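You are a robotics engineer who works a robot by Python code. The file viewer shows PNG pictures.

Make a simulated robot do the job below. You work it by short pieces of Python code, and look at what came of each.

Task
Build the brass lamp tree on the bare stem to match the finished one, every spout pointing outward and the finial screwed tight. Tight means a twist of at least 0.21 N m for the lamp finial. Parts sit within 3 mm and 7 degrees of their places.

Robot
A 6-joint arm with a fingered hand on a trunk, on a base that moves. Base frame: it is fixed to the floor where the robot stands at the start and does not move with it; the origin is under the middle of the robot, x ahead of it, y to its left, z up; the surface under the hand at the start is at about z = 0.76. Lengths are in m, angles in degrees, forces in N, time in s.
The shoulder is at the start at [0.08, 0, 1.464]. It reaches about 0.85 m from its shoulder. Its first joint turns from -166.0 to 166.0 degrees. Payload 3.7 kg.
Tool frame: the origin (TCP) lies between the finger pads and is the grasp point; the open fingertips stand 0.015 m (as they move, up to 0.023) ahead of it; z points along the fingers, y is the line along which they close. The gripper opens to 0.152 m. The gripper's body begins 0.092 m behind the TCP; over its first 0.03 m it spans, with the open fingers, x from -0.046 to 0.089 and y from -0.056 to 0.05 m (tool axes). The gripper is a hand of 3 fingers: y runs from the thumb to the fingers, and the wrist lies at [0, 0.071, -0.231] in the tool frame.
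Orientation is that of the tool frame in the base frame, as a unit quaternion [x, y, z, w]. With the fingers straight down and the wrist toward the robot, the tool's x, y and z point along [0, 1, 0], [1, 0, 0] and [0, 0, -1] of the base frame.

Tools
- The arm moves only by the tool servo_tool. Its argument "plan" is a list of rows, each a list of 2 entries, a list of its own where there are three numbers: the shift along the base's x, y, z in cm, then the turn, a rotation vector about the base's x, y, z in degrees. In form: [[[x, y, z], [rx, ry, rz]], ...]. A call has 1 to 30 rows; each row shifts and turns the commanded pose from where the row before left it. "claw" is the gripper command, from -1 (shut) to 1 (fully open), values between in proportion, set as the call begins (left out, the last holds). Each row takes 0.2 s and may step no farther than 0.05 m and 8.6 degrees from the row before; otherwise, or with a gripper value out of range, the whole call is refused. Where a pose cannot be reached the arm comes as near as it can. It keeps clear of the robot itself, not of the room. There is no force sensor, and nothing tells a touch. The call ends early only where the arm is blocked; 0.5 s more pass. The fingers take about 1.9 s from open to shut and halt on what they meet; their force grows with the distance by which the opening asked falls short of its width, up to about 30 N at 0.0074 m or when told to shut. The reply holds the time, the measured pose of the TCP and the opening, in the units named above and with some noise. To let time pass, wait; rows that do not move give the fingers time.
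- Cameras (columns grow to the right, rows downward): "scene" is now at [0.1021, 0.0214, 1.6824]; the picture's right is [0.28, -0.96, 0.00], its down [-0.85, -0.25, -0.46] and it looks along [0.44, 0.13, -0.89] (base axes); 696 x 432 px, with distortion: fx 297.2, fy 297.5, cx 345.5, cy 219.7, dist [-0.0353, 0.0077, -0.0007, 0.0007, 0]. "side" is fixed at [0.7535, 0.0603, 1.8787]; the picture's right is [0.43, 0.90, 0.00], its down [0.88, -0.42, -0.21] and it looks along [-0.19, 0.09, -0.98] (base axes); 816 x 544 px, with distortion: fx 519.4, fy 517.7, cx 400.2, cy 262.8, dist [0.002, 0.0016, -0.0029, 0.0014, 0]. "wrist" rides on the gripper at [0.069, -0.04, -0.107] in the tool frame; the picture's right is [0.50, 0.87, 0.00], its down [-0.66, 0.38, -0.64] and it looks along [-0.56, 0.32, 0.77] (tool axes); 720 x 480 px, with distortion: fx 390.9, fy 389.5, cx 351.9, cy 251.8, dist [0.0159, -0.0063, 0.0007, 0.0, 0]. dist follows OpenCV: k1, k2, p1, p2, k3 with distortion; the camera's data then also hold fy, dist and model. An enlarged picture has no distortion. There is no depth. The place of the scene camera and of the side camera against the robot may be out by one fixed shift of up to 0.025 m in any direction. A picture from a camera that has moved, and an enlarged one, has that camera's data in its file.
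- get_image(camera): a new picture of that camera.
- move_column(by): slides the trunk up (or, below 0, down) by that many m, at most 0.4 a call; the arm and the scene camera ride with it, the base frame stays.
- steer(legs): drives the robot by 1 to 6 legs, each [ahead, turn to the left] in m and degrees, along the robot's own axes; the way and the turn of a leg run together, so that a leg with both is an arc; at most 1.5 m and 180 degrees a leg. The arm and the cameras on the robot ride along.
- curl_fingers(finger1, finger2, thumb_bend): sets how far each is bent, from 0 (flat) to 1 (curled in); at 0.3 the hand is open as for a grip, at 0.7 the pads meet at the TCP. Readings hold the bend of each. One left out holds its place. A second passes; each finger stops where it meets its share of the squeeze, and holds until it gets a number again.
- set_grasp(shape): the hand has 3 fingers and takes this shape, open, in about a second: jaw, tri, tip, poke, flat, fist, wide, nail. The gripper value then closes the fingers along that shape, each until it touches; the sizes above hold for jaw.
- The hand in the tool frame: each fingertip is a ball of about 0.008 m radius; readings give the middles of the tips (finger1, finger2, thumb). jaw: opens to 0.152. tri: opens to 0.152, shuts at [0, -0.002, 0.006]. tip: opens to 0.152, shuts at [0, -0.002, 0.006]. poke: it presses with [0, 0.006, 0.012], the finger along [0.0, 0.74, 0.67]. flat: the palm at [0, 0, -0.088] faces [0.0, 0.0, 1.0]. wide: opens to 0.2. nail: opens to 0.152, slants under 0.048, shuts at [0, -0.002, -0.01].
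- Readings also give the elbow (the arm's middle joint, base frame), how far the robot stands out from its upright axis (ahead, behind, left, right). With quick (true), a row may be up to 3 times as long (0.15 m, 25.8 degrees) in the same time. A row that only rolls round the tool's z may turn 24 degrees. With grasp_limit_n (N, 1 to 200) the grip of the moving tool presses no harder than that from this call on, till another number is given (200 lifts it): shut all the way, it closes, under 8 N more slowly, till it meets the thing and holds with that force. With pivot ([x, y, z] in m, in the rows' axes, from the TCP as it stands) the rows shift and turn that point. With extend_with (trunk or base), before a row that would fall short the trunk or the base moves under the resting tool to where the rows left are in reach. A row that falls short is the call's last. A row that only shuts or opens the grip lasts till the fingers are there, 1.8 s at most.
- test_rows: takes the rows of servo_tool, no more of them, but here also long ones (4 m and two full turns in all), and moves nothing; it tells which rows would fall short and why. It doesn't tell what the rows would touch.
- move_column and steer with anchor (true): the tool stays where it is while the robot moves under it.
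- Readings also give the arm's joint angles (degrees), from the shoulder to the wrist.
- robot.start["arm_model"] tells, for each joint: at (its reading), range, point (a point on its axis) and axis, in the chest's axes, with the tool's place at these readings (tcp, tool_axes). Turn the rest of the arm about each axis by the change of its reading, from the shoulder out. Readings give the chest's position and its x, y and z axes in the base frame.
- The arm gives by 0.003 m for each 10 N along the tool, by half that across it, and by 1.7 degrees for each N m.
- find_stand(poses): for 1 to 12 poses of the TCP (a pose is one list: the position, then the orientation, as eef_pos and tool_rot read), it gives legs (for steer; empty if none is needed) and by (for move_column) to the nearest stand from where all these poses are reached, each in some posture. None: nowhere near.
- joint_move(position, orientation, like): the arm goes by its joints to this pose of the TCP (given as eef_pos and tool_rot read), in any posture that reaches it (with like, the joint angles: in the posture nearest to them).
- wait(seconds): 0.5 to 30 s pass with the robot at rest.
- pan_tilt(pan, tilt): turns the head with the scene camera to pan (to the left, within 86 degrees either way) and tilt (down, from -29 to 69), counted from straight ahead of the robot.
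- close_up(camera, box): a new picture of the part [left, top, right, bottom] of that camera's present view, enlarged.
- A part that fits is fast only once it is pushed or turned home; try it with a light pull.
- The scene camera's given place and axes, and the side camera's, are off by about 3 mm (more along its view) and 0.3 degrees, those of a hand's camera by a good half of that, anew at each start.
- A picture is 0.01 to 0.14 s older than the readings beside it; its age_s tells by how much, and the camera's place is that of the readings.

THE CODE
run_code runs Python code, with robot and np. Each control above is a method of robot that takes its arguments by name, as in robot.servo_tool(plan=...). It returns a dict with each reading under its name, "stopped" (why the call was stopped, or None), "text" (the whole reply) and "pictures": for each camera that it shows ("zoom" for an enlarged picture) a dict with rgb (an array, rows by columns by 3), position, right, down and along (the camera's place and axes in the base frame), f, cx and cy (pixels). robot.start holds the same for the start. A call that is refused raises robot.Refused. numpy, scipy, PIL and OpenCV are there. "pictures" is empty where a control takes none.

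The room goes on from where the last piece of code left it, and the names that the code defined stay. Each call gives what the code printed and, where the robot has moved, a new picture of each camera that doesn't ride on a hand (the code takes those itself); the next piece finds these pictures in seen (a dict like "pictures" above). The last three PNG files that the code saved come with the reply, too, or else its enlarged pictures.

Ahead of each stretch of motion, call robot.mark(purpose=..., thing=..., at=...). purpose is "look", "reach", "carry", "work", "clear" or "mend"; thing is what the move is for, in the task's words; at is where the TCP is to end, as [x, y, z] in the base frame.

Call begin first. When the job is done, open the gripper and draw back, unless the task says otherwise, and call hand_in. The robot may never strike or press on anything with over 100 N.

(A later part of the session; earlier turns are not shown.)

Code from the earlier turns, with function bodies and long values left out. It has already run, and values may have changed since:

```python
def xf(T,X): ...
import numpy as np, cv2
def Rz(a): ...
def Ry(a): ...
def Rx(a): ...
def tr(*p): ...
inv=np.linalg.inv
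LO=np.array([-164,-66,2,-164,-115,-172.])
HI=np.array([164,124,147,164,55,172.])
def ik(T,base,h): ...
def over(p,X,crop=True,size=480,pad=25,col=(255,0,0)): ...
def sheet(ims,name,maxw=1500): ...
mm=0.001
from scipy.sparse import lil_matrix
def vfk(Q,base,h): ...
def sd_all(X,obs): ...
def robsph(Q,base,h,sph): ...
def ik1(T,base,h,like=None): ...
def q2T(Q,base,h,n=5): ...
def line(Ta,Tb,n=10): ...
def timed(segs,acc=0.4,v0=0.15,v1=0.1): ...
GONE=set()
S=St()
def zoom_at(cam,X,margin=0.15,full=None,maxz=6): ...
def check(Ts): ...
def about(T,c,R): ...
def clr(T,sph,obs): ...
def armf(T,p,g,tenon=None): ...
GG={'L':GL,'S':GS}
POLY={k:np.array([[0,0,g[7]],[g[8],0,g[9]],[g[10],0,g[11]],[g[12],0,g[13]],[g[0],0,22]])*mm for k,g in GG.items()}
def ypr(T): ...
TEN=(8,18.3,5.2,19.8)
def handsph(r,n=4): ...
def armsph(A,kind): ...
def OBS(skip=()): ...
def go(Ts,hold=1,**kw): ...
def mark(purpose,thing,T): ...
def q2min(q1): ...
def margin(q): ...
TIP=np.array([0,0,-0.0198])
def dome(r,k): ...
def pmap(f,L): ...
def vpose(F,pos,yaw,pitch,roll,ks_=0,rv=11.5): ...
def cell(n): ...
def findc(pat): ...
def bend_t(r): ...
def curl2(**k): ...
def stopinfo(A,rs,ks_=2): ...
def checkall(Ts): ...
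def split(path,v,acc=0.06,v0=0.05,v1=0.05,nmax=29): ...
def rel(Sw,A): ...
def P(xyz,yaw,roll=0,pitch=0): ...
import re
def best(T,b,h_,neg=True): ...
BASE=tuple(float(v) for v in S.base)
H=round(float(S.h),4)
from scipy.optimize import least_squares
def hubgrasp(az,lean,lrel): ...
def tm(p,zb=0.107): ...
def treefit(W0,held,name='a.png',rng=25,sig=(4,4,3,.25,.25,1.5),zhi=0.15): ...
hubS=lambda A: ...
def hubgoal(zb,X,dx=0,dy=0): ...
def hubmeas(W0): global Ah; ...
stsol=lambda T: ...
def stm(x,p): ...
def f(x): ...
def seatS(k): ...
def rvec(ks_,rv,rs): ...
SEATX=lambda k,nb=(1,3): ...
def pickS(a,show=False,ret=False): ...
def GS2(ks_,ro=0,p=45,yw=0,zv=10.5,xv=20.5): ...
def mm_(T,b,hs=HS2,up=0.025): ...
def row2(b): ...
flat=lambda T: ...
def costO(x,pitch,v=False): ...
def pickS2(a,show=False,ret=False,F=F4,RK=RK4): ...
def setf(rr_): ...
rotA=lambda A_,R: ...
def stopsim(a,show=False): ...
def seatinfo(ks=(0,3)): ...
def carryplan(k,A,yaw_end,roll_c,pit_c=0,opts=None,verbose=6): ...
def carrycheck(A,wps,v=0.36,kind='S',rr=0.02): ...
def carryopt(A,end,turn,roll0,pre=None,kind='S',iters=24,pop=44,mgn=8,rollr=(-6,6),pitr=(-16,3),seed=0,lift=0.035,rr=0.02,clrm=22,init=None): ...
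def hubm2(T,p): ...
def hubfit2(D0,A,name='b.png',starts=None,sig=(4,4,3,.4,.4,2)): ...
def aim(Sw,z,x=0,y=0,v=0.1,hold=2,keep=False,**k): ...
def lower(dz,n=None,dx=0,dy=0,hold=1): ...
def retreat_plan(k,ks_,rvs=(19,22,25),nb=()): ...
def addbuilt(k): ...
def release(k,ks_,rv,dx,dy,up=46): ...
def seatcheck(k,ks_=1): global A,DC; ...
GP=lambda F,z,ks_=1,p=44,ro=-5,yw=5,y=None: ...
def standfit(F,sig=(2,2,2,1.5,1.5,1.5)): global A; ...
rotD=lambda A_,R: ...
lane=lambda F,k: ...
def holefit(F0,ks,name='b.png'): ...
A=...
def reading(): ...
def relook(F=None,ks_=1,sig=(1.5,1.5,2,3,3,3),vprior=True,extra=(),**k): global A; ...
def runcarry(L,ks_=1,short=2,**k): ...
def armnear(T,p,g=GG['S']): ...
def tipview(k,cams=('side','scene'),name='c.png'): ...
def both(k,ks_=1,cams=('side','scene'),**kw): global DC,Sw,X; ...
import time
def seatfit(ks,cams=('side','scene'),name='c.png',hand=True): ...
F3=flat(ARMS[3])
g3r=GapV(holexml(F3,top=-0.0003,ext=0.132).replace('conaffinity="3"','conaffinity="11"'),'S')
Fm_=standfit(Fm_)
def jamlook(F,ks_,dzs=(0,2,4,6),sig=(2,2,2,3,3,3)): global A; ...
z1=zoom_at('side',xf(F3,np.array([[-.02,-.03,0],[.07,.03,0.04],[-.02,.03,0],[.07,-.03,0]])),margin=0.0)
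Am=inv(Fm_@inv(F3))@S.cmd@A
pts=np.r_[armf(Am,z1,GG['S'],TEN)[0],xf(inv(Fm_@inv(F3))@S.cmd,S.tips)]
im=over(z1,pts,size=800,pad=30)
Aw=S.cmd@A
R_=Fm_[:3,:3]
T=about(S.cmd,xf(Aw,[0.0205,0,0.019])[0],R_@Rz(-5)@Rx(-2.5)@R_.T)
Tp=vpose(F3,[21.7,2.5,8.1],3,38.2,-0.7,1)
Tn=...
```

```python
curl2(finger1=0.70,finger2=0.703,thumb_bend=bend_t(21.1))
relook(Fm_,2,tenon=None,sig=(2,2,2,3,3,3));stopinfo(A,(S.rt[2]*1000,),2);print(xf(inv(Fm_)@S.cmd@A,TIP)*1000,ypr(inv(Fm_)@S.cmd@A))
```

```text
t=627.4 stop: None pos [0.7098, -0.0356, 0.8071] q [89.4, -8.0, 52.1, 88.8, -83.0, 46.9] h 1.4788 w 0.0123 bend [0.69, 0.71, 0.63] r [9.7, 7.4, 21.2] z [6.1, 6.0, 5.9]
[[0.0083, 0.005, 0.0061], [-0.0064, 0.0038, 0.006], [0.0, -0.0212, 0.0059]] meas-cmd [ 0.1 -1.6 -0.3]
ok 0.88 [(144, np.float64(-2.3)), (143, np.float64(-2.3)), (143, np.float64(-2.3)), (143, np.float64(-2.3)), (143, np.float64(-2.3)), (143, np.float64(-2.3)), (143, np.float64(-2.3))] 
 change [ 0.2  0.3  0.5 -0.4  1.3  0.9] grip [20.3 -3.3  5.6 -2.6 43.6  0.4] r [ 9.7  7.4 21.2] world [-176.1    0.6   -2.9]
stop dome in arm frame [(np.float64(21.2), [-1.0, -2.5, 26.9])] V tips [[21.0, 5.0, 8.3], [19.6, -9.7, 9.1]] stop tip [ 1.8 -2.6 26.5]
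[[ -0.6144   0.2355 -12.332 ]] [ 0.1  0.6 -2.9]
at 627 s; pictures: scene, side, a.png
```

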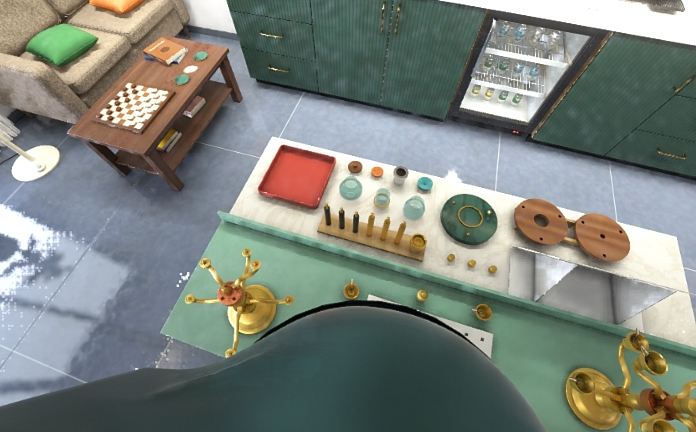

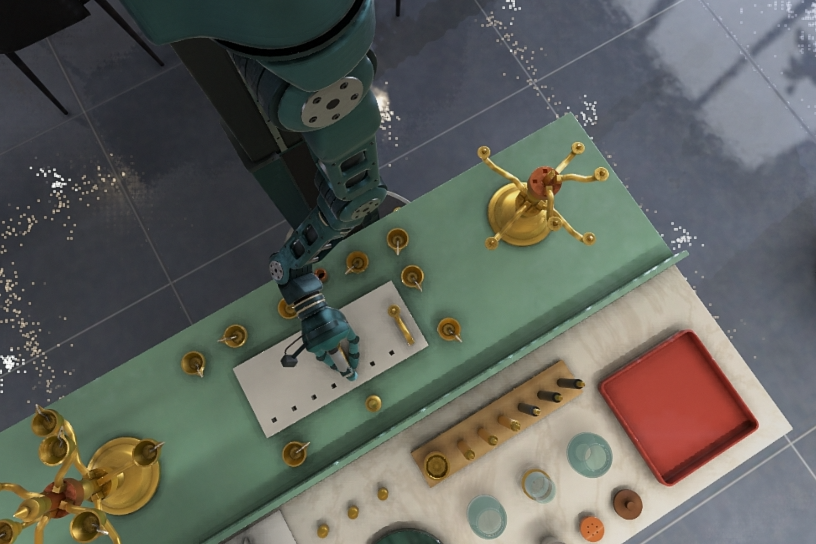

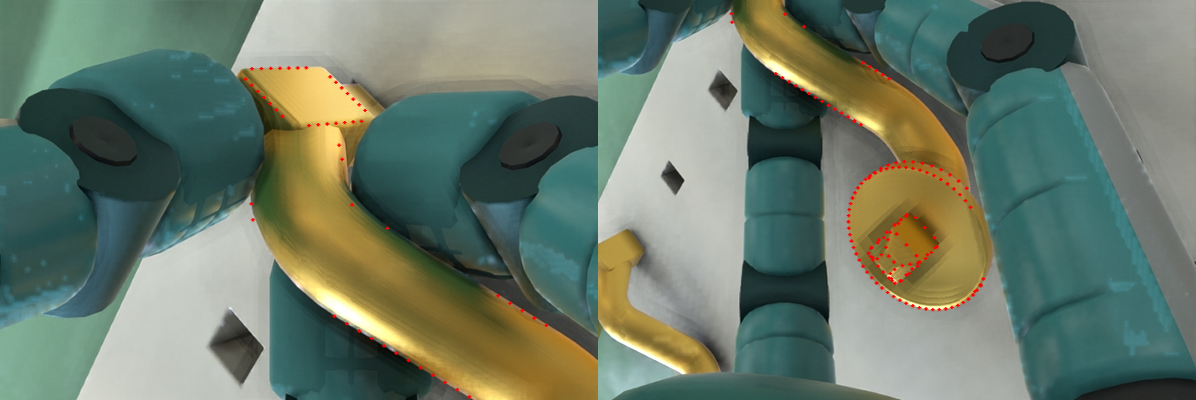

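```python
mark('carry','short arm',seatS(2)@inv(A))
Aw=S.cmd@A;R_=Fm_[:3,:3];T=about(S.cmd,xf(Aw,[0,0,-0.014])[0],R_@Ry(-0.8)@Rx(2.0)@R_.T)
r=go(timed([(line(S.cmd,tr(0,0,0.003)@T,3),0.16),(line(tr(0,0,0.003)@T,tr(0,0,0.008)@T),0.08)],acc=0.06,v0=0.06,v1=0.04),hold=1)
relook(Fm_,2,tenon=None,sig=(2,2,2,3,3,3));stopinfo(A,(S.rt[2]*1000,),2);print(xf(inv(Fm_)@S.cmd@A,TIP)*1000,ypr(inv(Fm_)@S.cmd@A))
```

```text
t=628.5 stop: None pos [0.7094, -0.0358, 0.8158] q [88.6, -10.9, 58.5, 88.5, -81.9, 48.5] h 1.4788 w 0.0123 bend [0.7, 0.71, 0.63] r [9.7, 7.4, 22.8] z [6.1, 6.0, 5.6]
   meas-cmd mm [-0.7 -2.8  0.2] deg [ 0.07 -0.2   0.22]
ok 0.90 [(164, np.float64(-2.1)), (164, np.float64(-2.1)), (164, np.float64(-2.1)), (164, np.float64(-2.1)), (164, np.float64(-2.1)), (164, np.float64(-2.1)), (164, np.float64(-2.1))] 
 change [-0.2 -0.2 -0.2  0.7 -0.1  0. ] grip [20.5 -3.   5.8 -2.6 43.7 -0.2] r [ 9.7  7.4 22.8] world [-176.1   -0.2   -0.2]
stop dome in arm frame [(np.float64(22.81074308302998), [-2.0, -1.9, 28.3])] V tips [[21.2, 5.3, 8.5], [19.7, -9.4, 9.4]] stop tip [ 1.  -2.8 28.1]
[[-0.6859  0.4823 -4.5448]] [ 0.1 -0.2 -0.2]
at 629 s; pictures: scene, side, a.png
```

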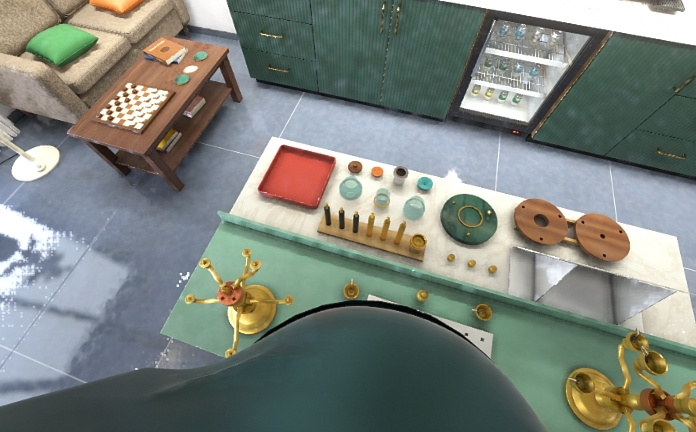

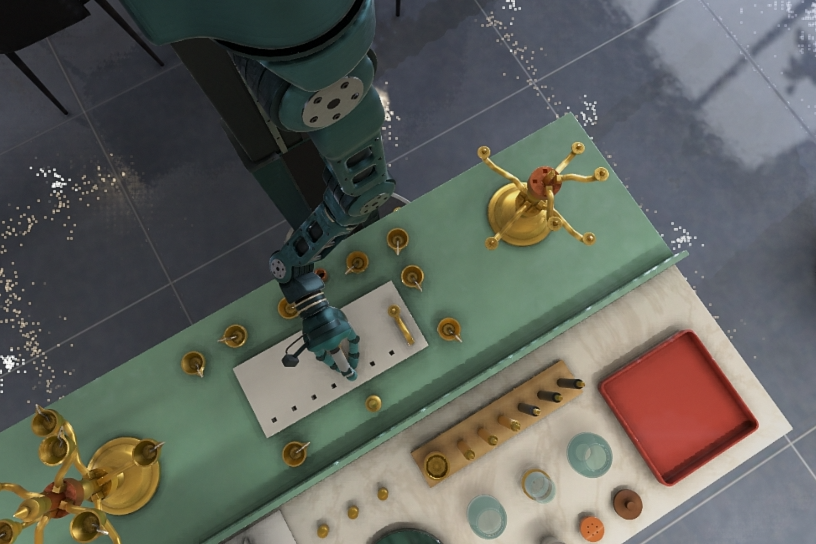

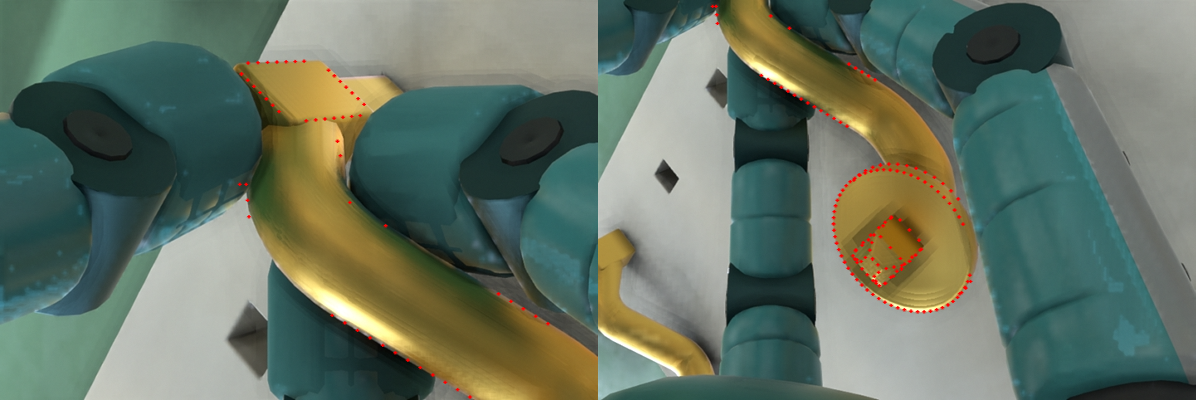

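```python
r=go(timed([(line(S.cmd,tr(0,0,0.012)@S.cmd),0.09)],acc=0.05,v0=0.04,v1=0.04),hold=2)
relook(Fm_,2,tenon=None,sig=(2,2,2,3,3,3));stopinfo(A,(S.rt[2]*1000,),2);print(xf(inv(Fm_)@S.cmd@A,TIP)*1000,ypr(inv(Fm_)@S.cmd@A))
GONE.add('a3');T=seatS(2)@inv(A);print([int(best(tr(0,0,u)@T,BASE,H)[0]) for u in (0,.025,.05)])
end=seatS(2)@tr(0.004,0,0.0183+0.007);y0=ypr(S.cmd@A)[0];turn=(ypr(end)[0]-y0)%360;print(turn)
wps=carryopt(A,end,turn,0,iters=16,pitr=(-10,2),rollr=(-5,5))
L,Ts=carrycheck(A,wps); print(np.array([np.r_[(T@A)[:3,3]*1000,ypr(T@A)] for T in Ts[::6]]).round(0))
```

```text
t=629.9 stop: None pos [0.71, -0.0356, 0.8293] q [88.3, -12.7, 63.8, 88.3, -81.8, 52.1] h 1.4788 w 0.0121 bend [0.7, 0.71, 0.62] r [9.2, 7.7, 20.6] z [6.2, 5.9, 5.9]
   meas-cmd mm [-0.1 -2.6  1.7] deg [ 0.14 -0.27  0.25]
ok 0.86 [(133, np.float64(-2.0)), (133, np.float64(-2.0)), (133, np.float64(-2.0)), (133, np.float64(-2.0)), (133, np.float64(-2.0)), (133, np.float64(-2.0)), (133, np.float64(-2.0))] 
 change [-2.   1.6  1.8  4.6  8.3 -3.1] grip [21.8 -3.   7.5  0.2 35.3 -4.6] r [ 9.2  7.7 20.6] world [-178.9    8.1    4.2]
stop dome in arm frame [(np.float64(20.6), [-1.9, -1.6, 25.1])] V tips [[20.5, 5.7, 10.3], [20.5, -9.7, 11.9]] stop tip [ 1.  -1.6 25.1]
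[[-5.4907  3.7798  9.5366]] [-2.7  8.1  4.2]
[28, 22, 17]
64.10000000000001
margin 10 q5 -105.0 -33.0 clr short 1.5 len 0.605 dq 990.0 204.0
377.0 [([0.648, 0.2, 0.864], [-177.6, -10.0, -5.0]), ([0.667, 0.273, 0.929], [-172.7, 2.0, 1.3]), ([0.595, 0.389, 1.017], [-155.6, 2.0, 1.4])]
[29, 29]
rows 56 margin 18 q4min 64 q2min -43 maxdq 188 tilt 43 zmax 1.035 {'hubC': '4@56', 'rack': '8@0', 'stem': '9@56', 'stud': '12@56', 'S3b': '18@56'}
[(0, 7.9, 'rack'), (3, 22.2, 'rack'), (6, 46.0, 'rack'), (9, 50.0, 'rack'), (12, 35.1, 'a0p'), (15, 23.7, 'a0p'), (18, 48.4, 'sp1'), (21, 48.0, 'L3d'), (24, 30.1, 'L3p'), (27, 31.1, 'L3p'), (30, 37.5, 'L3p'), (33, 50.4, 'L3p'), (36, 47.8, 'S3d'), (39, 38.9, 'S3t1'), (42, 32.2, 'S3t0'), (45, 33.0, 'hubC'), (48, 29.4, 'hubC'), (51, 24.8, 'hubC'), (54, 14.1, 'hubC'), (55, 9.2, 'hubC'), (56, 4.3, 'hubC')]
test: would fall short: row 8, 9, 10, 18, 19, 26, 27 (row 8: the arm can't take that pose from this posture; short by 0.009 m and 0.0 degrees; another posture of the arm reaches the last pose; with extend_with the robot looks for a place from which the rows are in reach)
would fall short: row 8, 9, 10, 18, 19, 26, 27 (row 8: the arm can't take that pose from this posture; short by 0.009 m and 0.0 degrees; another posture of the arm reaches the last pose; with extend_with the robot looks for a place from which the rows are in reach)
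[[ 734.  -36.  813. -179.    8.    4.]
 [ 731.  -30.  851. -178.   -2.   -1.]
 [ 687.   69.  856. -178.   -8.   -4.]
 [ 653.  170.  860. -178.  -10.   -5.]
 [ 663.  252.  907. -175.   -0.   -0.]
 [ 665.  284.  938. -172.    2.    1.]
 [ 630.  349.  994. -164.    2.    2.]
 [ 584.  397. 1017. -148.    2.    1.]
 [ 567.  406. 1014. -130.    1.    1.]
 [ 555.  424. 1003. -115.   -0.   -0.]]
at 630 s; pictures: scene, side, a.png
```

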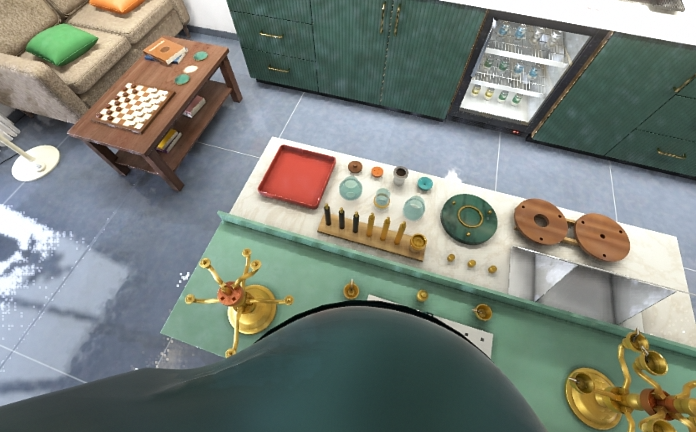

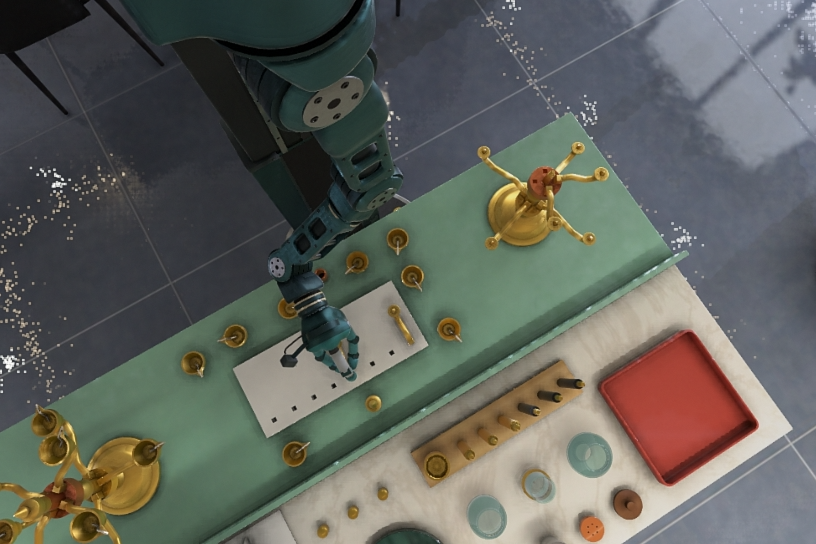

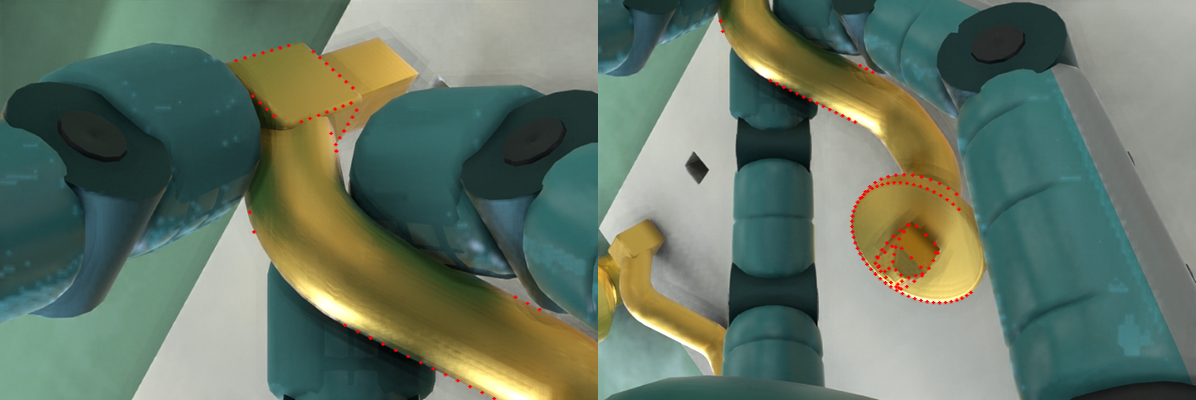

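```python
relook(Fm_,2,sig=(2,2,2,3,3,3))
print(S.q,[q.round(0) for q in ik(end@inv(A),BASE,H)[0] if margin(q)>0])
x0=np.zeros((3,6));x0[0,:3]=[2.0,-0.5,0];x0[1,:3]=[2.0,-0.3,0.3];x0[2,:3]=[0.8,-0.3,0.2]
wps=carryopt(A,end,turn,0,iters=12,pitr=(-10,0),rollr=(-5,3),init=x0.ravel())
L,Ts=carrycheck(A,wps);print(np.array([np.r_[(T@A)[:3,3]*1000,ypr(T@A)] for T in Ts[::6]]).round(0));print(S.Q[::6].round(0));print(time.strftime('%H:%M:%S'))
```

```text
ok 0.88 [(169, np.float64(-2.0)), (169, np.float64(-2.0)), (169, np.float64(-2.0)), (169, np.float64(-2.0)), (169, np.float64(-2.0)), (168, np.float64(-2.0)), (168, np.float64(-2.0))] 
 change [-0.   0.   0.1 -0.1  0.  -0. ] grip [21.9 -3.   7.4  0.2 35.2 -4.6] r [ 9.2  7.7 20.6] world [-178.9    8.2    4.1]
[ 88.3 -12.7  63.8  88.3 -81.8  52.1] [array([ -87.,  -28.,  125.,  -49.,  -33., -124.]), array([-87., -28., 125., 131.,  33.,  56.])]
margin 2 q5 -81.0 -33.0 clr short 1.2 len 0.916 dq 1115.0 336.0
356.2 [([0.753, 0.062, 0.826], [-155.5, -5.4, -5.0]), ([0.868, 0.204, 0.974], [-136.5, -0.0, 0.8]), ([0.587, 0.491, 1.072], [-134.1, -1.5, 3.0])]
[24, 25, 24]
Traceback (most recent call last):
  File "code697", line 5, in <module>
    L,Ts=carrycheck(A,wps);print(np.array([np.r_[(T@A)[:3,3]*1000,ypr(T@A)] for T in Ts[::6]]).round(0));print(S.Q[::6].round(0));print(time.strftime('%H:%M:%S'))
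         ~~~~~~~~~~^^^^^^^
  File "code638", line 3, in carrycheck
    sph=np.r_[handsph(rr),armsph(A,kind)];ob=OBS();print([len(l) for l in L]);S.Q=audit(Ts,BASE,H,sph,ob,S.q)
                                                                                  ~~~~~^^^^^^^^^^^^^^^^^^^^^^
RuntimeError: limits [-37. -20. 131.   4. -36. 178.]
at 630 s; pictures: a.png
```

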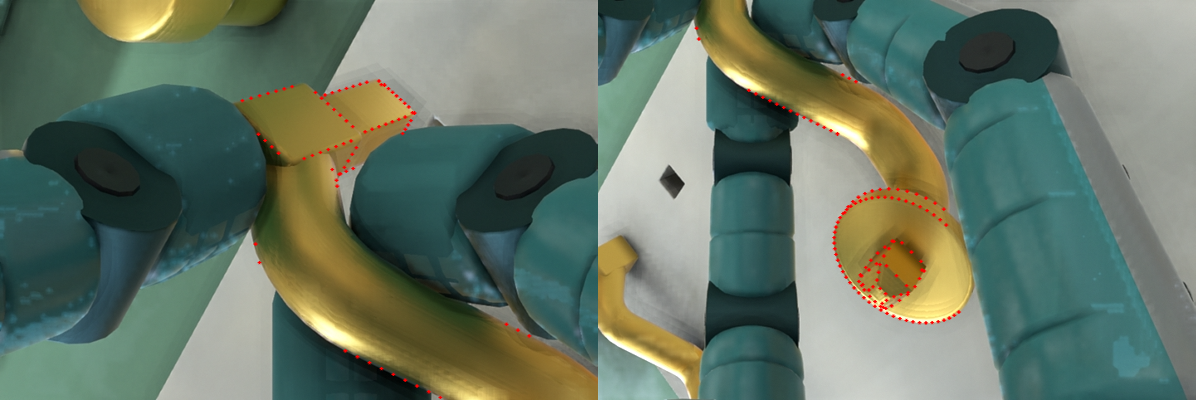

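```python
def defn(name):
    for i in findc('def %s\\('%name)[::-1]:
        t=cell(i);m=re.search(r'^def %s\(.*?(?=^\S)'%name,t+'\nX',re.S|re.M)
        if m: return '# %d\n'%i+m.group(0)
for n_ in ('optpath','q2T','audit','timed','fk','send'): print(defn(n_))
```

```text
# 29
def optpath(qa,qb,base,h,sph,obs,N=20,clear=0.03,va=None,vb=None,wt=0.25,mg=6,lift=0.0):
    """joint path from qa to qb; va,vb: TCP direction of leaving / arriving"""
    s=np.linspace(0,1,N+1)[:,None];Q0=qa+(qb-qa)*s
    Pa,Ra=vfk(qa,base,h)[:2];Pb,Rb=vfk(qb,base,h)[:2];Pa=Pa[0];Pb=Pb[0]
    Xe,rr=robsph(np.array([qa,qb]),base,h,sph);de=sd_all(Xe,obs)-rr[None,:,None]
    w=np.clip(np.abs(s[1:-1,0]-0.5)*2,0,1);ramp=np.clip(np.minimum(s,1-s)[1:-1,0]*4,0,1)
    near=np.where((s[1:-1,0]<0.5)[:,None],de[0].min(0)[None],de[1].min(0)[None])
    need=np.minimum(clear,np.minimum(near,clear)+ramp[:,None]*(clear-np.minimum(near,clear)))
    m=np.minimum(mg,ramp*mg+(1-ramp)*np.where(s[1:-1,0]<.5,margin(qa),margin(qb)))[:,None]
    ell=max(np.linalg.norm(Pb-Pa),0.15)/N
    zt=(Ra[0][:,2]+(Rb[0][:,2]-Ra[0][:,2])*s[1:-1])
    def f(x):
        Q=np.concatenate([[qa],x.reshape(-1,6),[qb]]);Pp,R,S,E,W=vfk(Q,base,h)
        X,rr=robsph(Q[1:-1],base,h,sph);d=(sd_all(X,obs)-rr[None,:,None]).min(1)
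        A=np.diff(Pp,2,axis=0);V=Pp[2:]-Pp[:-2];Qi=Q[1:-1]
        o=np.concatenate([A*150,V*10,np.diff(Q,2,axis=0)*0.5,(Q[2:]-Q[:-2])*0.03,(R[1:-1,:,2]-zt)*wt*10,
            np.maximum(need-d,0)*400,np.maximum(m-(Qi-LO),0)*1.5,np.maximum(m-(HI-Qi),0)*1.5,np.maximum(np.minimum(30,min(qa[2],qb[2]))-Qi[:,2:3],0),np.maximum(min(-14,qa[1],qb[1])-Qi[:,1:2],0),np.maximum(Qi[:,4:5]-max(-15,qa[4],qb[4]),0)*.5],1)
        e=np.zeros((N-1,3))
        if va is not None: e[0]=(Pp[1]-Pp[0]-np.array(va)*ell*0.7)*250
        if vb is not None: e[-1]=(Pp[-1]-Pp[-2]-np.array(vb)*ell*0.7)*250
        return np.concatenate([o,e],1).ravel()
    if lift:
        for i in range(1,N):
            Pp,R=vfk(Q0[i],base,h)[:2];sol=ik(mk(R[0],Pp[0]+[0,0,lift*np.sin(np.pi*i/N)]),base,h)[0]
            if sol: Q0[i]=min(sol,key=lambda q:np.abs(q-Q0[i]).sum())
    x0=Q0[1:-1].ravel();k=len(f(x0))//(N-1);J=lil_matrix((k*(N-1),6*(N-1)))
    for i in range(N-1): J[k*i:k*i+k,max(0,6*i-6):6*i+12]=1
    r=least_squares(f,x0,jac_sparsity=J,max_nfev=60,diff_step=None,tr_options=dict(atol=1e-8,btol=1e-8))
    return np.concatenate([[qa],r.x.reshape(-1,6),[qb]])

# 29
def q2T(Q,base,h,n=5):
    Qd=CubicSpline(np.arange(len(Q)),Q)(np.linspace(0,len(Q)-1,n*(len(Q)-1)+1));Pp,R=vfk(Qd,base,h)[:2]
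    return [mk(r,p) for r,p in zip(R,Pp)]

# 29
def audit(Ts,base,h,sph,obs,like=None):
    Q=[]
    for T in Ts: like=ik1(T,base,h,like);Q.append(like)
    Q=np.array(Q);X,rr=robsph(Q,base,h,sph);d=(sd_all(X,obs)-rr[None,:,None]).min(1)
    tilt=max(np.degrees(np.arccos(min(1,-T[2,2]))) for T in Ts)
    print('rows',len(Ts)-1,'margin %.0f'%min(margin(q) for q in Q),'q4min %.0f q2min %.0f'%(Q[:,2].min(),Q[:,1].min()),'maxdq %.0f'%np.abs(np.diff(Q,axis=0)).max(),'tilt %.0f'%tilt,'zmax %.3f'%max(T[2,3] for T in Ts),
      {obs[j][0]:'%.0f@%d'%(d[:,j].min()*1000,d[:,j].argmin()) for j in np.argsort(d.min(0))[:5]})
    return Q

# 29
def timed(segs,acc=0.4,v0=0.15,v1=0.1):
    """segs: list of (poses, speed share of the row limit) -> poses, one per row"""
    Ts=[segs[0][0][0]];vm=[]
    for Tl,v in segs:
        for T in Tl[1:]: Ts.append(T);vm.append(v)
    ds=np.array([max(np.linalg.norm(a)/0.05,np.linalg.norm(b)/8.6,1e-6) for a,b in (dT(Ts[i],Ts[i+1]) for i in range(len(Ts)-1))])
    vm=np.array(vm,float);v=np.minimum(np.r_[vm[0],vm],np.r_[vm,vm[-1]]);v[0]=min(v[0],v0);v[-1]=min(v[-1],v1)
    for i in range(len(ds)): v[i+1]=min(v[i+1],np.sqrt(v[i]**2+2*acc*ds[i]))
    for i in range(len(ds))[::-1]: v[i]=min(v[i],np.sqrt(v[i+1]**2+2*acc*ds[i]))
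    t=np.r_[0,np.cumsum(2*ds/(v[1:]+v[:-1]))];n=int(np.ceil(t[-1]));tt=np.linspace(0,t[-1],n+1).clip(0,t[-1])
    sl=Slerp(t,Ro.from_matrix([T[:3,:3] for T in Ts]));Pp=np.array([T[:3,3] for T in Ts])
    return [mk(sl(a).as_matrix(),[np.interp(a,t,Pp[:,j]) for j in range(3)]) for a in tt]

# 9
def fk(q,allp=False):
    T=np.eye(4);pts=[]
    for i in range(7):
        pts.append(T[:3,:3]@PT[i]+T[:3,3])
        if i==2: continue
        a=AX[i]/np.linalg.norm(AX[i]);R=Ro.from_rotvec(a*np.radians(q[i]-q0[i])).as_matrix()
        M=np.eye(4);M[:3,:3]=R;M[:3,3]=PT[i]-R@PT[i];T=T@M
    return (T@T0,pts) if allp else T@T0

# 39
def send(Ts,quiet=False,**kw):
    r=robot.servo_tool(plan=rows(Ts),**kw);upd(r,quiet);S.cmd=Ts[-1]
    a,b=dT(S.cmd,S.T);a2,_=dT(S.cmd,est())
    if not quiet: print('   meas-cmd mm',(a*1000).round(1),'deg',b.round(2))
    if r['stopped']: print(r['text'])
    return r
at 630 s; pictures: none, as the robot has not moved
```

```python
def levelpath(qa,qb,A,sph,obs,N=20,clear=0.025,va=None,vb=None,mg=8,pit=(-9,0),rol=(-3,3),Q0=None,base=None,h=None,wl=1.0,nfev=60):
    base=base or BASE;h=h or H
    s=np.linspace(0,1,N+1)[:,None];Q0=qa+(qb-qa)*s if Q0 is None else Q0
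    Pa=vfk(qa,base,h)[0][0];Pb=vfk(qb,base,h)[0][0]
    Xe,rr=robsph(np.array([qa,qb]),base,h,sph);de=sd_all(Xe,obs)-rr[None,:,None]
    ramp=np.clip(np.minimum(s,1-s)[1:-1,0]*5,0,1)
    near=np.where((s[1:-1,0]<0.5)[:,None],de[0].min(0)[None],de[1].min(0)[None])
    need=np.minimum(clear,np.minimum(near,clear)+ramp[:,None]*(clear-np.minimum(near,clear)))
    m=np.minimum(mg,ramp*mg+(1-ramp)*np.where(s[1:-1,0]<.5,margin(qa),margin(qb)))[:,None];ell=max(np.linalg.norm(Pb-Pa),0.15)/N
    def f(x):
        Q=np.concatenate([[qa],x.reshape(-1,6),[qb]]);Pp,R,_,E,W=vfk(Q,base,h)
        X,rr=robsph(Q[1:-1],base,h,sph);d=(sd_all(X,obs)-rr[None,:,None]).min(1)
        Ac=np.diff(Pp,2,axis=0);V=Pp[2:]-Pp[:-2];Qi=Q[1:-1];Rw=R@A[:3,:3];p_=-np.degrees(np.arcsin(Rw[:,2,0]));r_=np.degrees(np.arctan2(Rw[:,2,1],Rw[:,2,2]));pi=p_[1:-1,None];ri=r_[1:-1,None]
        o=np.concatenate([Ac*150,V*10,np.diff(Q,2,axis=0)*0.5,(Q[2:]-Q[:-2])*0.03,wl*np.maximum(pit[0]-pi,0),wl*np.maximum(pi-pit[1],0),wl*np.maximum(rol[0]-ri,0),wl*np.maximum(ri-rol[1],0),0.1*(pi-np.mean(pit)),0.1*(ri-np.mean(rol)),
            np.maximum(need-d,0)*400,np.maximum(m-(Qi-LO),0)*1.5,np.maximum(m-(HI-Qi),0)*1.5,np.maximum(m-3*(Qi[:,1:2]-np.array([q2min(a) for a in Qi[:,0]])[:,None]),0),np.maximum(min(30,qa[2],qb[2])-Qi[:,2:3],0)],1)
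        e=np.zeros((N-1,3))
        if va is not None: e[0]=(Pp[1]-Pp[0]-np.array(va)*ell*0.6)*200
        if vb is not None: e[-1]=(Pp[-1]-Pp[-2]-np.array(vb)*ell*0.6)*200
        return np.concatenate([o,e],1).ravel()
    x0=Q0[1:-1].ravel();k=len(f(x0))//(N-1);J=lil_matrix((k*(N-1),6*(N-1)))
    for i in range(N-1): J[k*i:k*i+k,max(0,6*i-6):6*i+12]=1
    r=least_squares(f,x0,jac_sparsity=J,max_nfev=nfev,tr_options=dict(atol=1e-8,btol=1e-8));print('cost',round(r.cost,1))
    return np.concatenate([[qa],r.x.reshape(-1,6),[qb]])
Aw=S.cmd@A;w0=P(Aw[:3,3]+[0,0,0.03],ypr(Aw)[0],0,-1);pre=end@tr(0.008,0,0.012)
sph=np.r_[handsph(0.02),armsph(A,'S')];ob=[o for o in OBS() if o[0][:3] not in ('ref','bac','eas')]
qa=ik1(w0@inv(A),BASE,H,S.q);qbs=[q for q in ik(pre@inv(A),BASE,H)[0] if margin(q)>0];print(qa.round(0),[q.round(0) for q in qbs])
QQ=pmap(lambda i:levelpath(qa,qbs[i],A,sph,ob,va=[0,0.5,0.7],vb=[0.3,0.5,-0.6]),list(range(len(qbs))))
for Q in QQ:
    Tq=q2T(Q,BASE,H,1);print(np.array([np.r_[q,(T@A)[:3,3]*1000,ypr(T@A),clr(T,sph,ob)[0]] for q,T in zip(Q,Tq)][::2]).round(0).astype(int))
```

```text
[ 79. -19.  86.  80. -72.  76.] [array([ -89.,  -29.,  128.,  -49.,  -36., -125.]), array([-89., -29., 128., 131.,  36.,  55.])]
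cost 1075.2
cost 36.3
[[  79  -19   86   80  -72   76  734  -36  843 -179   -1    0   38]
 [  75  -22   91   77  -79   76  734   21  856 -167   -1    1   51]
 [  65  -24   93   75  -87   75  717  114  859 -149    0   -2   31]
 [  51  -24   89   71  -96   72  670  200  851 -124    0   -4   48]
 [  32  -19   85   59 -107   60  596  231  824  -88   -4    0   36]
 [  -2  -18   90    9 -118   14  540  124  782   -5  -28    3    4]
 [ -48  -25   92  -52 -109  -45  617   19  823  106  -10   -3   18]
 [ -74  -36  109  -69  -92  -71  682   95  892  160   -4    4   52]
 [ -87  -38  124  -69  -73  -89  662  233  947 -162   -7    2   79]
 [ -92  -34  130  -61  -54 -107  595  356  991 -133   -4   -2   58]
 [ -89  -29  128  -49  -36 -125  555  422 1005 -115    0    0   16]]
[[  79  -19   86   80  -72   76  734  -36  843 -179   -1    0   38]
 [  65  -21   90   82  -60   80  758   -6  848 -178   -2    0   25]
 [  45  -21   90   86  -46   83  796   43  848 -172   -3    0   38]
 [  23  -19   88   91  -30   84  831  106  848 -167   -2   -1   28]
 [   1  -18   88   98  -13   83  844  175  852 -164   -2    0   27]
 [ -19  -18   92  106    5   80  830  241  862 -161   -3    1   38]
 [ -38  -21   99  113   19   75  784  295  884 -156   -3    1   73]
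 [ -55  -26  111  119   28   71  714  335  919 -146   -4    1   42]
 [ -71  -31  121  125   32   66  640  367  959 -133   -3   -1   24]
 [ -83  -32  128  129   34   61  580  399  995 -121   -1   -3   21]
 [ -89  -29  128  131   36   55  555  422 1005 -115    0    0   16]]
at 630 s; pictures: none, as the robot has not moved
```

```python
Q=levelpath(qa,qbs[1],A,sph,ob,clear=0.04,va=[0,0.4,0.8],vb=[0.3,0.5,-0.6],Q0=QQ[1],pit=(-7,-1),rol=(-2,2))
Tq=q2T(Q,BASE,H,1);print(np.array([np.r_[q,(T@A)[:3,3]*1000,ypr(T@A),clr(T,sph,ob)[0]] for q,T in zip(Q,Tq)][::2]).round(0).astype(int))
mid=q2T(Q,BASE,H);mid[0]=w0@inv(A);mid[-1]=pre@inv(A)
path=[a@inv(A) for a in line(Aw,w0,6)]+mid[1:]+[a@inv(A) for a in line(pre,end,4)[1:]]
L=split(path,0.36);print([len(l) for l in L]);Ts=[L[0][0]]+[T for l in L for T in l[1:]]
Qa=[];q=S.q
for T in Ts:
    q=min(ik(T,BASE,H)[0],key=lambda a:np.abs(a-q).sum());Qa.append(q)
Qa=np.array(Qa);print(Qa[:,3:].round(0).astype(int).T)
print(check(Ts[:31]));print(checkall(Ts))
```

```text
cost 43.6
[[  79  -19   86   80  -72   76  734  -36  843 -179   -1    0   38]
 [  67  -22   94   78  -64   83  750    4  855 -175   -4    0   38]
 [  46  -21   94   80  -54   88  788   61  860 -166   -3   -1   56]
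 [  24  -19   92   84  -38   90  829  125  863 -160   -2   -1   42]
 [   2  -17   91   91  -18   89  846  191  865 -159   -1    0   40]
 [ -19  -18   92   99    2   85  833  250  871 -159   -1    1   46]
 [ -39  -21   99  108   20   80  787  294  889 -157   -2    2   77]
 [ -56  -27  111  116   31   74  715  324  921 -148   -3    1   42]
 [ -73  -33  123  123   36   67  638  351  959 -135   -4    0   39]
 [ -84  -33  129  128   36   61  578  390  996 -121   -2   -2   29]
 [ -89  -29  128  131   36   55  555  422 1005 -115    0    0   16]]
[27, 27]
[[ 88  88  87  86  85  82  79  79  78  78  79  79  80  81  82  83  84  85  87  89  91  93  95  97  98  99  99 100 101 102 104 106 108 109 111 113 114 116 118 119 120
  122 123 125 126 127 128 129 130 131 131 131 131]
 [-81 -80 -79 -78 -76 -73 -70 -67 -65 -62 -59 -57 -54 -50 -47 -43 -39 -35 -30 -25 -19 -14  -9  -4  -1   1   2   4   6   8  12  15  19  22  25  27  29  31  32  33  34
   35  36  36  36  36  36  36  36  36  35  34  33]
 [ 52  54  56  60  65  71  77  80  82  84  86  87  88  89  89  90  90  90  90  89  89  88  87  87  86  85  85  85  84  84  83  81  80  79  77  76  75  74  72  71  70
   69  67  66  65  63  62  60  58  56  55  56  56]]
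test: every row is in reach
every row is in reach
test: every row is in reach
every row is in reach
at 630 s; pictures: scene, side
```

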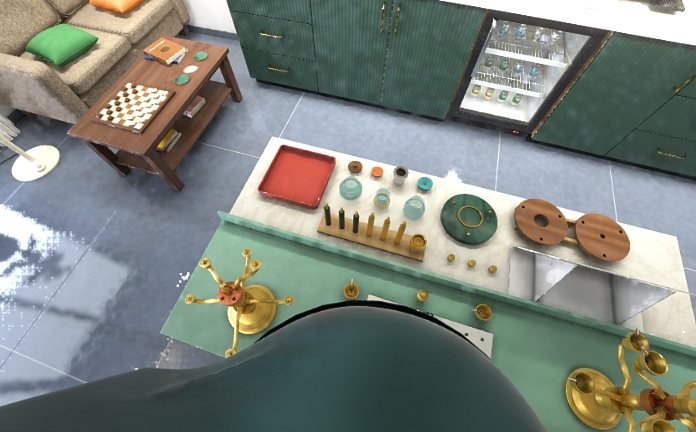

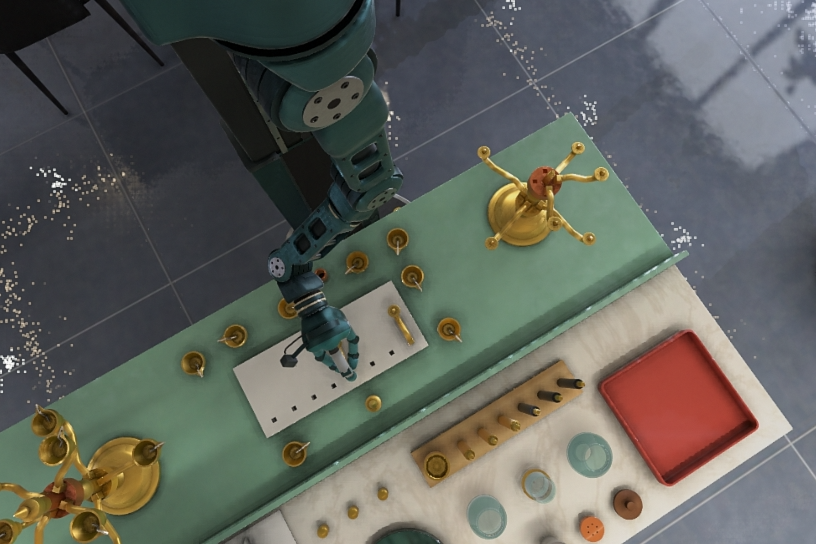

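```python
q=S.q;q5=[]
for T in path:
    q=min(ik(T,BASE,H)[0],key=lambda a:np.abs(a-q).sum());q5.append(q[4])
q5=np.array(q5);i1=int(np.argmax(q5>-62));i2=int(np.argmax(q5>33))
L=[timed([(path[a:b+1],v_)],acc=0.06,v0=0.05,v1=0.05) for a,b,v_ in ((0,i1,0.3),(i1,i2,0.42),(i2,len(path)-1,0.3))];print([len(l) for l in L]);assert max(len(l) for l in L)<=30
print(checkall(L[0]+L[1][1:]+L[2][1:]))
okc=runcarry(L,2);print(okc,S.q)
if okc:
    DC=hubfit2(tr(2*mm,1*mm,-1*mm),A);Sw=DC@seatS(2);X=rel(Sw,A)
```

```text
[13, 28, 18]
test: would fall short: row 14, 16, 17, 18, 19, 20, 21, 22, 23, 24, 25, 26 (row 14: the arm can't take that pose from this posture; short by 0.02 m and 1.0 degrees; another posture of the arm reaches the last pose; with extend_with the robot looks for a place from which the rows are in reach)
would fall short: row 14, 16, 17, 18, 19, 20, 21, 22, 23, 24, 25, 26 (row 14: the arm can't take that pose from this posture; short by 0.02 m and 1.0 degrees; another posture of the arm reaches the last pose; with extend_with the robot looks for a place from which the rows are in reach)
t=632.7 stop: None pos [0.7385, 0.0165, 0.8753] q [61.8, -22.3, 94.2, 78.5, -61.9, 84.4] h 1.4788 w 0.0117 bend [0.7, 0.71, 0.62] r [7.6, 7.3, 21.3] z [6.3, 4.7, 5.2]
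   meas-cmd mm [-0.6 -2.8 -1. ] deg [ 0.04 -0.27 -0.11]
ok 0.81 [(125, np.float64(-2.9)), (125, np.float64(-2.9)), (125, np.float64(-2.9)), (125, np.float64(-2.9)), (125, np.float64(-2.9)), (125, np.float64(-2.9)), (125, np.float64(-2.9))] 
 change [ 0.2  0.2  0.2  0.2 -0.4 -0.4] grip [21.8 -3.1  7.1  0.6 35.6 -4.7] r [ 7.6  7.3 21.3] world [-172.8   -4.2   -0.7]
t=638.5 stop: None pos [0.6652, 0.3207, 0.9533] q [-63.1, -30.4, 116.3, 117.7, 33.1, 72.6] h 1.4788 w 0.0114 bend [0.7, 0.71, 0.62] r [7.6, 7.3, 21.3] z [6.3, 4.7, 5.2]
   meas-cmd mm [-0.8 -3.2 -1.6] deg [ 0.31 -0.07 -0.2 ]
ok 0.84 [(134, np.float64(-2.9)), (132, np.float64(-2.9)), (132, np.float64(-2.9)), (132, np.float64(-2.9)), (132, np.float64(-2.9)), (132, np.float64(-2.9)), (132, np.float64(-2.9))] 
 change [-0.   0.1  0.  -0.  -0.6 -0.2] grip [21.9 -3.1  6.8  0.9 36.3 -4.7] r [ 7.6  7.3 21.3] world [-144.    -4.8    0.9]
t=642.2 stop: None pos [0.5424, 0.4037, 1.0203] q [-88.2, -29.2, 127.4, 130.9, 35.1, 55.7] h 1.4788 w 0.0114 bend [0.7, 0.71, 0.62] r [7.6, 7.3, 21.3] z [6.3, 4.7, 5.2]
   meas-cmd mm [-2.3 -2.1  1.1] deg [0.12 0.26 0.09]
ok 0.88 [(149, np.float64(-3.0)), (145, np.float64(-3.0)), (145, np.float64(-3.0)), (145, np.float64(-3.0)), (145, np.float64(-3.0)), (145, np.float64(-3.0)), (145, np.float64(-3.0))] 
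 change [ 0.  -0.1 -0.  -0.2 -0.2  0.3] grip [21.8 -3.1  6.8  0.7 36.5 -4.5] r [ 7.6  7.3 21.3] world [-115.2   -1.2   -0.1]
True [-88.2 -29.2 127.4 130.9  35.1  55.7]
[0.89, 0.89, 0.89, 0.89, 0.88, 0.87, 0.39] ('138', '150', '0.31') hub shift [ 3.22  3.79 -1.8 ] [ 0.15  0.66 -0.12] sd [0.03 0.08 0.13 0.11 0.13 0.12]
tip [15.09 -1.22 15.86] yaw pitch roll [-0.3 -1.1  0.6] world pitch roll [-1.2 -0.1]
at 642 s; pictures: scene, side, a.png, b.png
```

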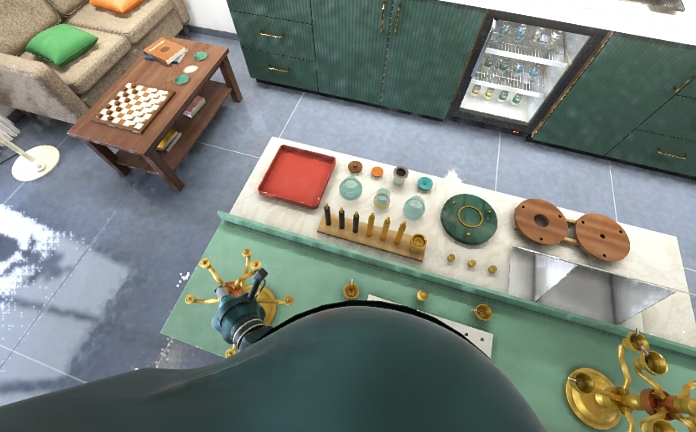

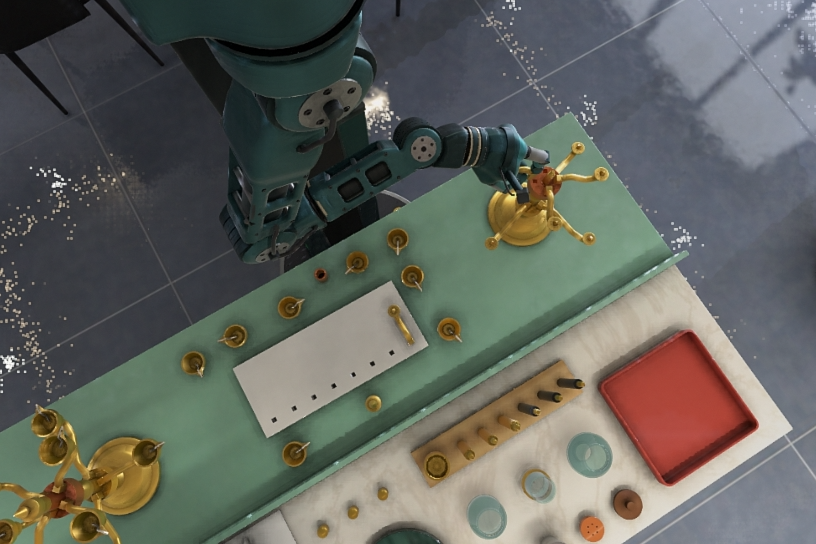

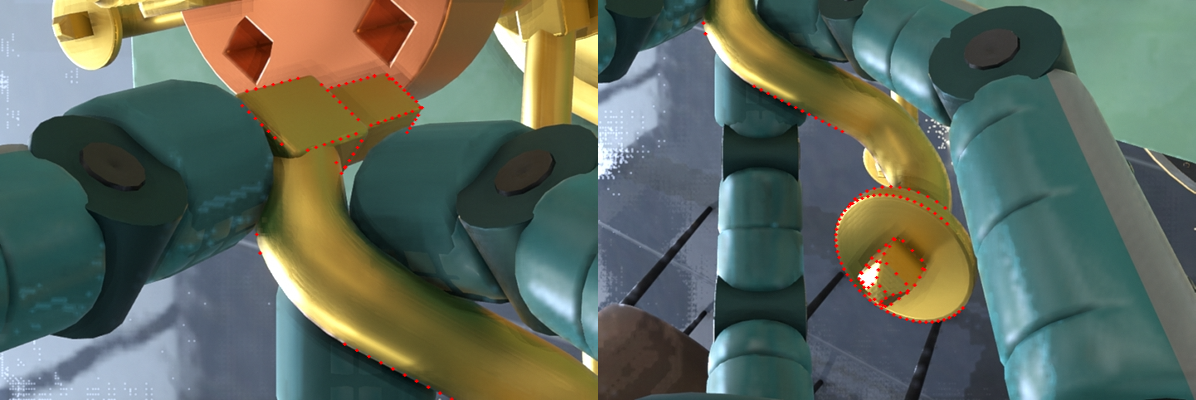

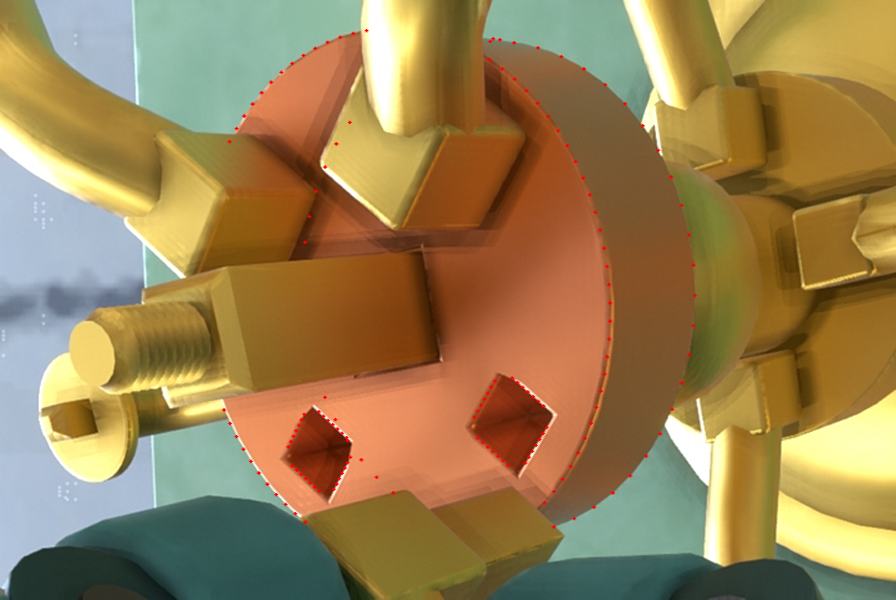

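```python
aim(Sw,3.5,x=0.5,v=0.14)
both(2,2)
```

```text
margin 24 (array([ 0.0072,  0.0119, -0.0128]), array([1.2483, 0.0811, 0.2725]))
t=643.4 stop: None pos [0.5503, 0.4141, 1.0075] q [-84.6, -27.6, 123.3, 130.3, 29.9, 56.6] h 1.4788 w 0.0114 bend [0.7, 0.71, 0.62] r [7.6, 7.3, 21.3] z [6.3, 4.7, 5.2]
   meas-cmd mm [-1.7 -3.6  1.1] deg [ 0.06 -0.01 -0.09]
ok 0.89 [(153, np.float64(-3.0)), (153, np.float64(-3.0)), (153, np.float64(-3.0)), (153, np.float64(-3.0)), (153, np.float64(-3.0)), (153, np.float64(-3.0)), (152, np.float64(-3.0))] 
 change [ 0.   0.  -0.  -0.1 -0.  -0.1] grip [21.8 -3.1  6.8  0.8 36.5 -4.3] r [ 7.6  7.3 21.3] world [-115.    -0.2   -0.8]
[0.88, 0.87, 0.87, 0.86, 0.86] ('71', '79', '0.19') hub shift [ 1.7   3.29 -2.76] [ 0.34  1.08 -0.22] sd [0.05 0.15 0.28 0.12 0.17 0.25]
tip [-0.54  1.14  4.44] yaw pitch roll [ 0.  -0.   0.3] world pitch roll [-0.2 -0.8]
side tip [-0.56  1.8   4.44] sd [0.11 0.09] ['57/60', '56/59']
scene tip [-1.37  4.03  4.44] sd [1.92 0.64] ['41/60', '2/2']
at 643 s; pictures: scene, side, a.png, b.png, c.png
```

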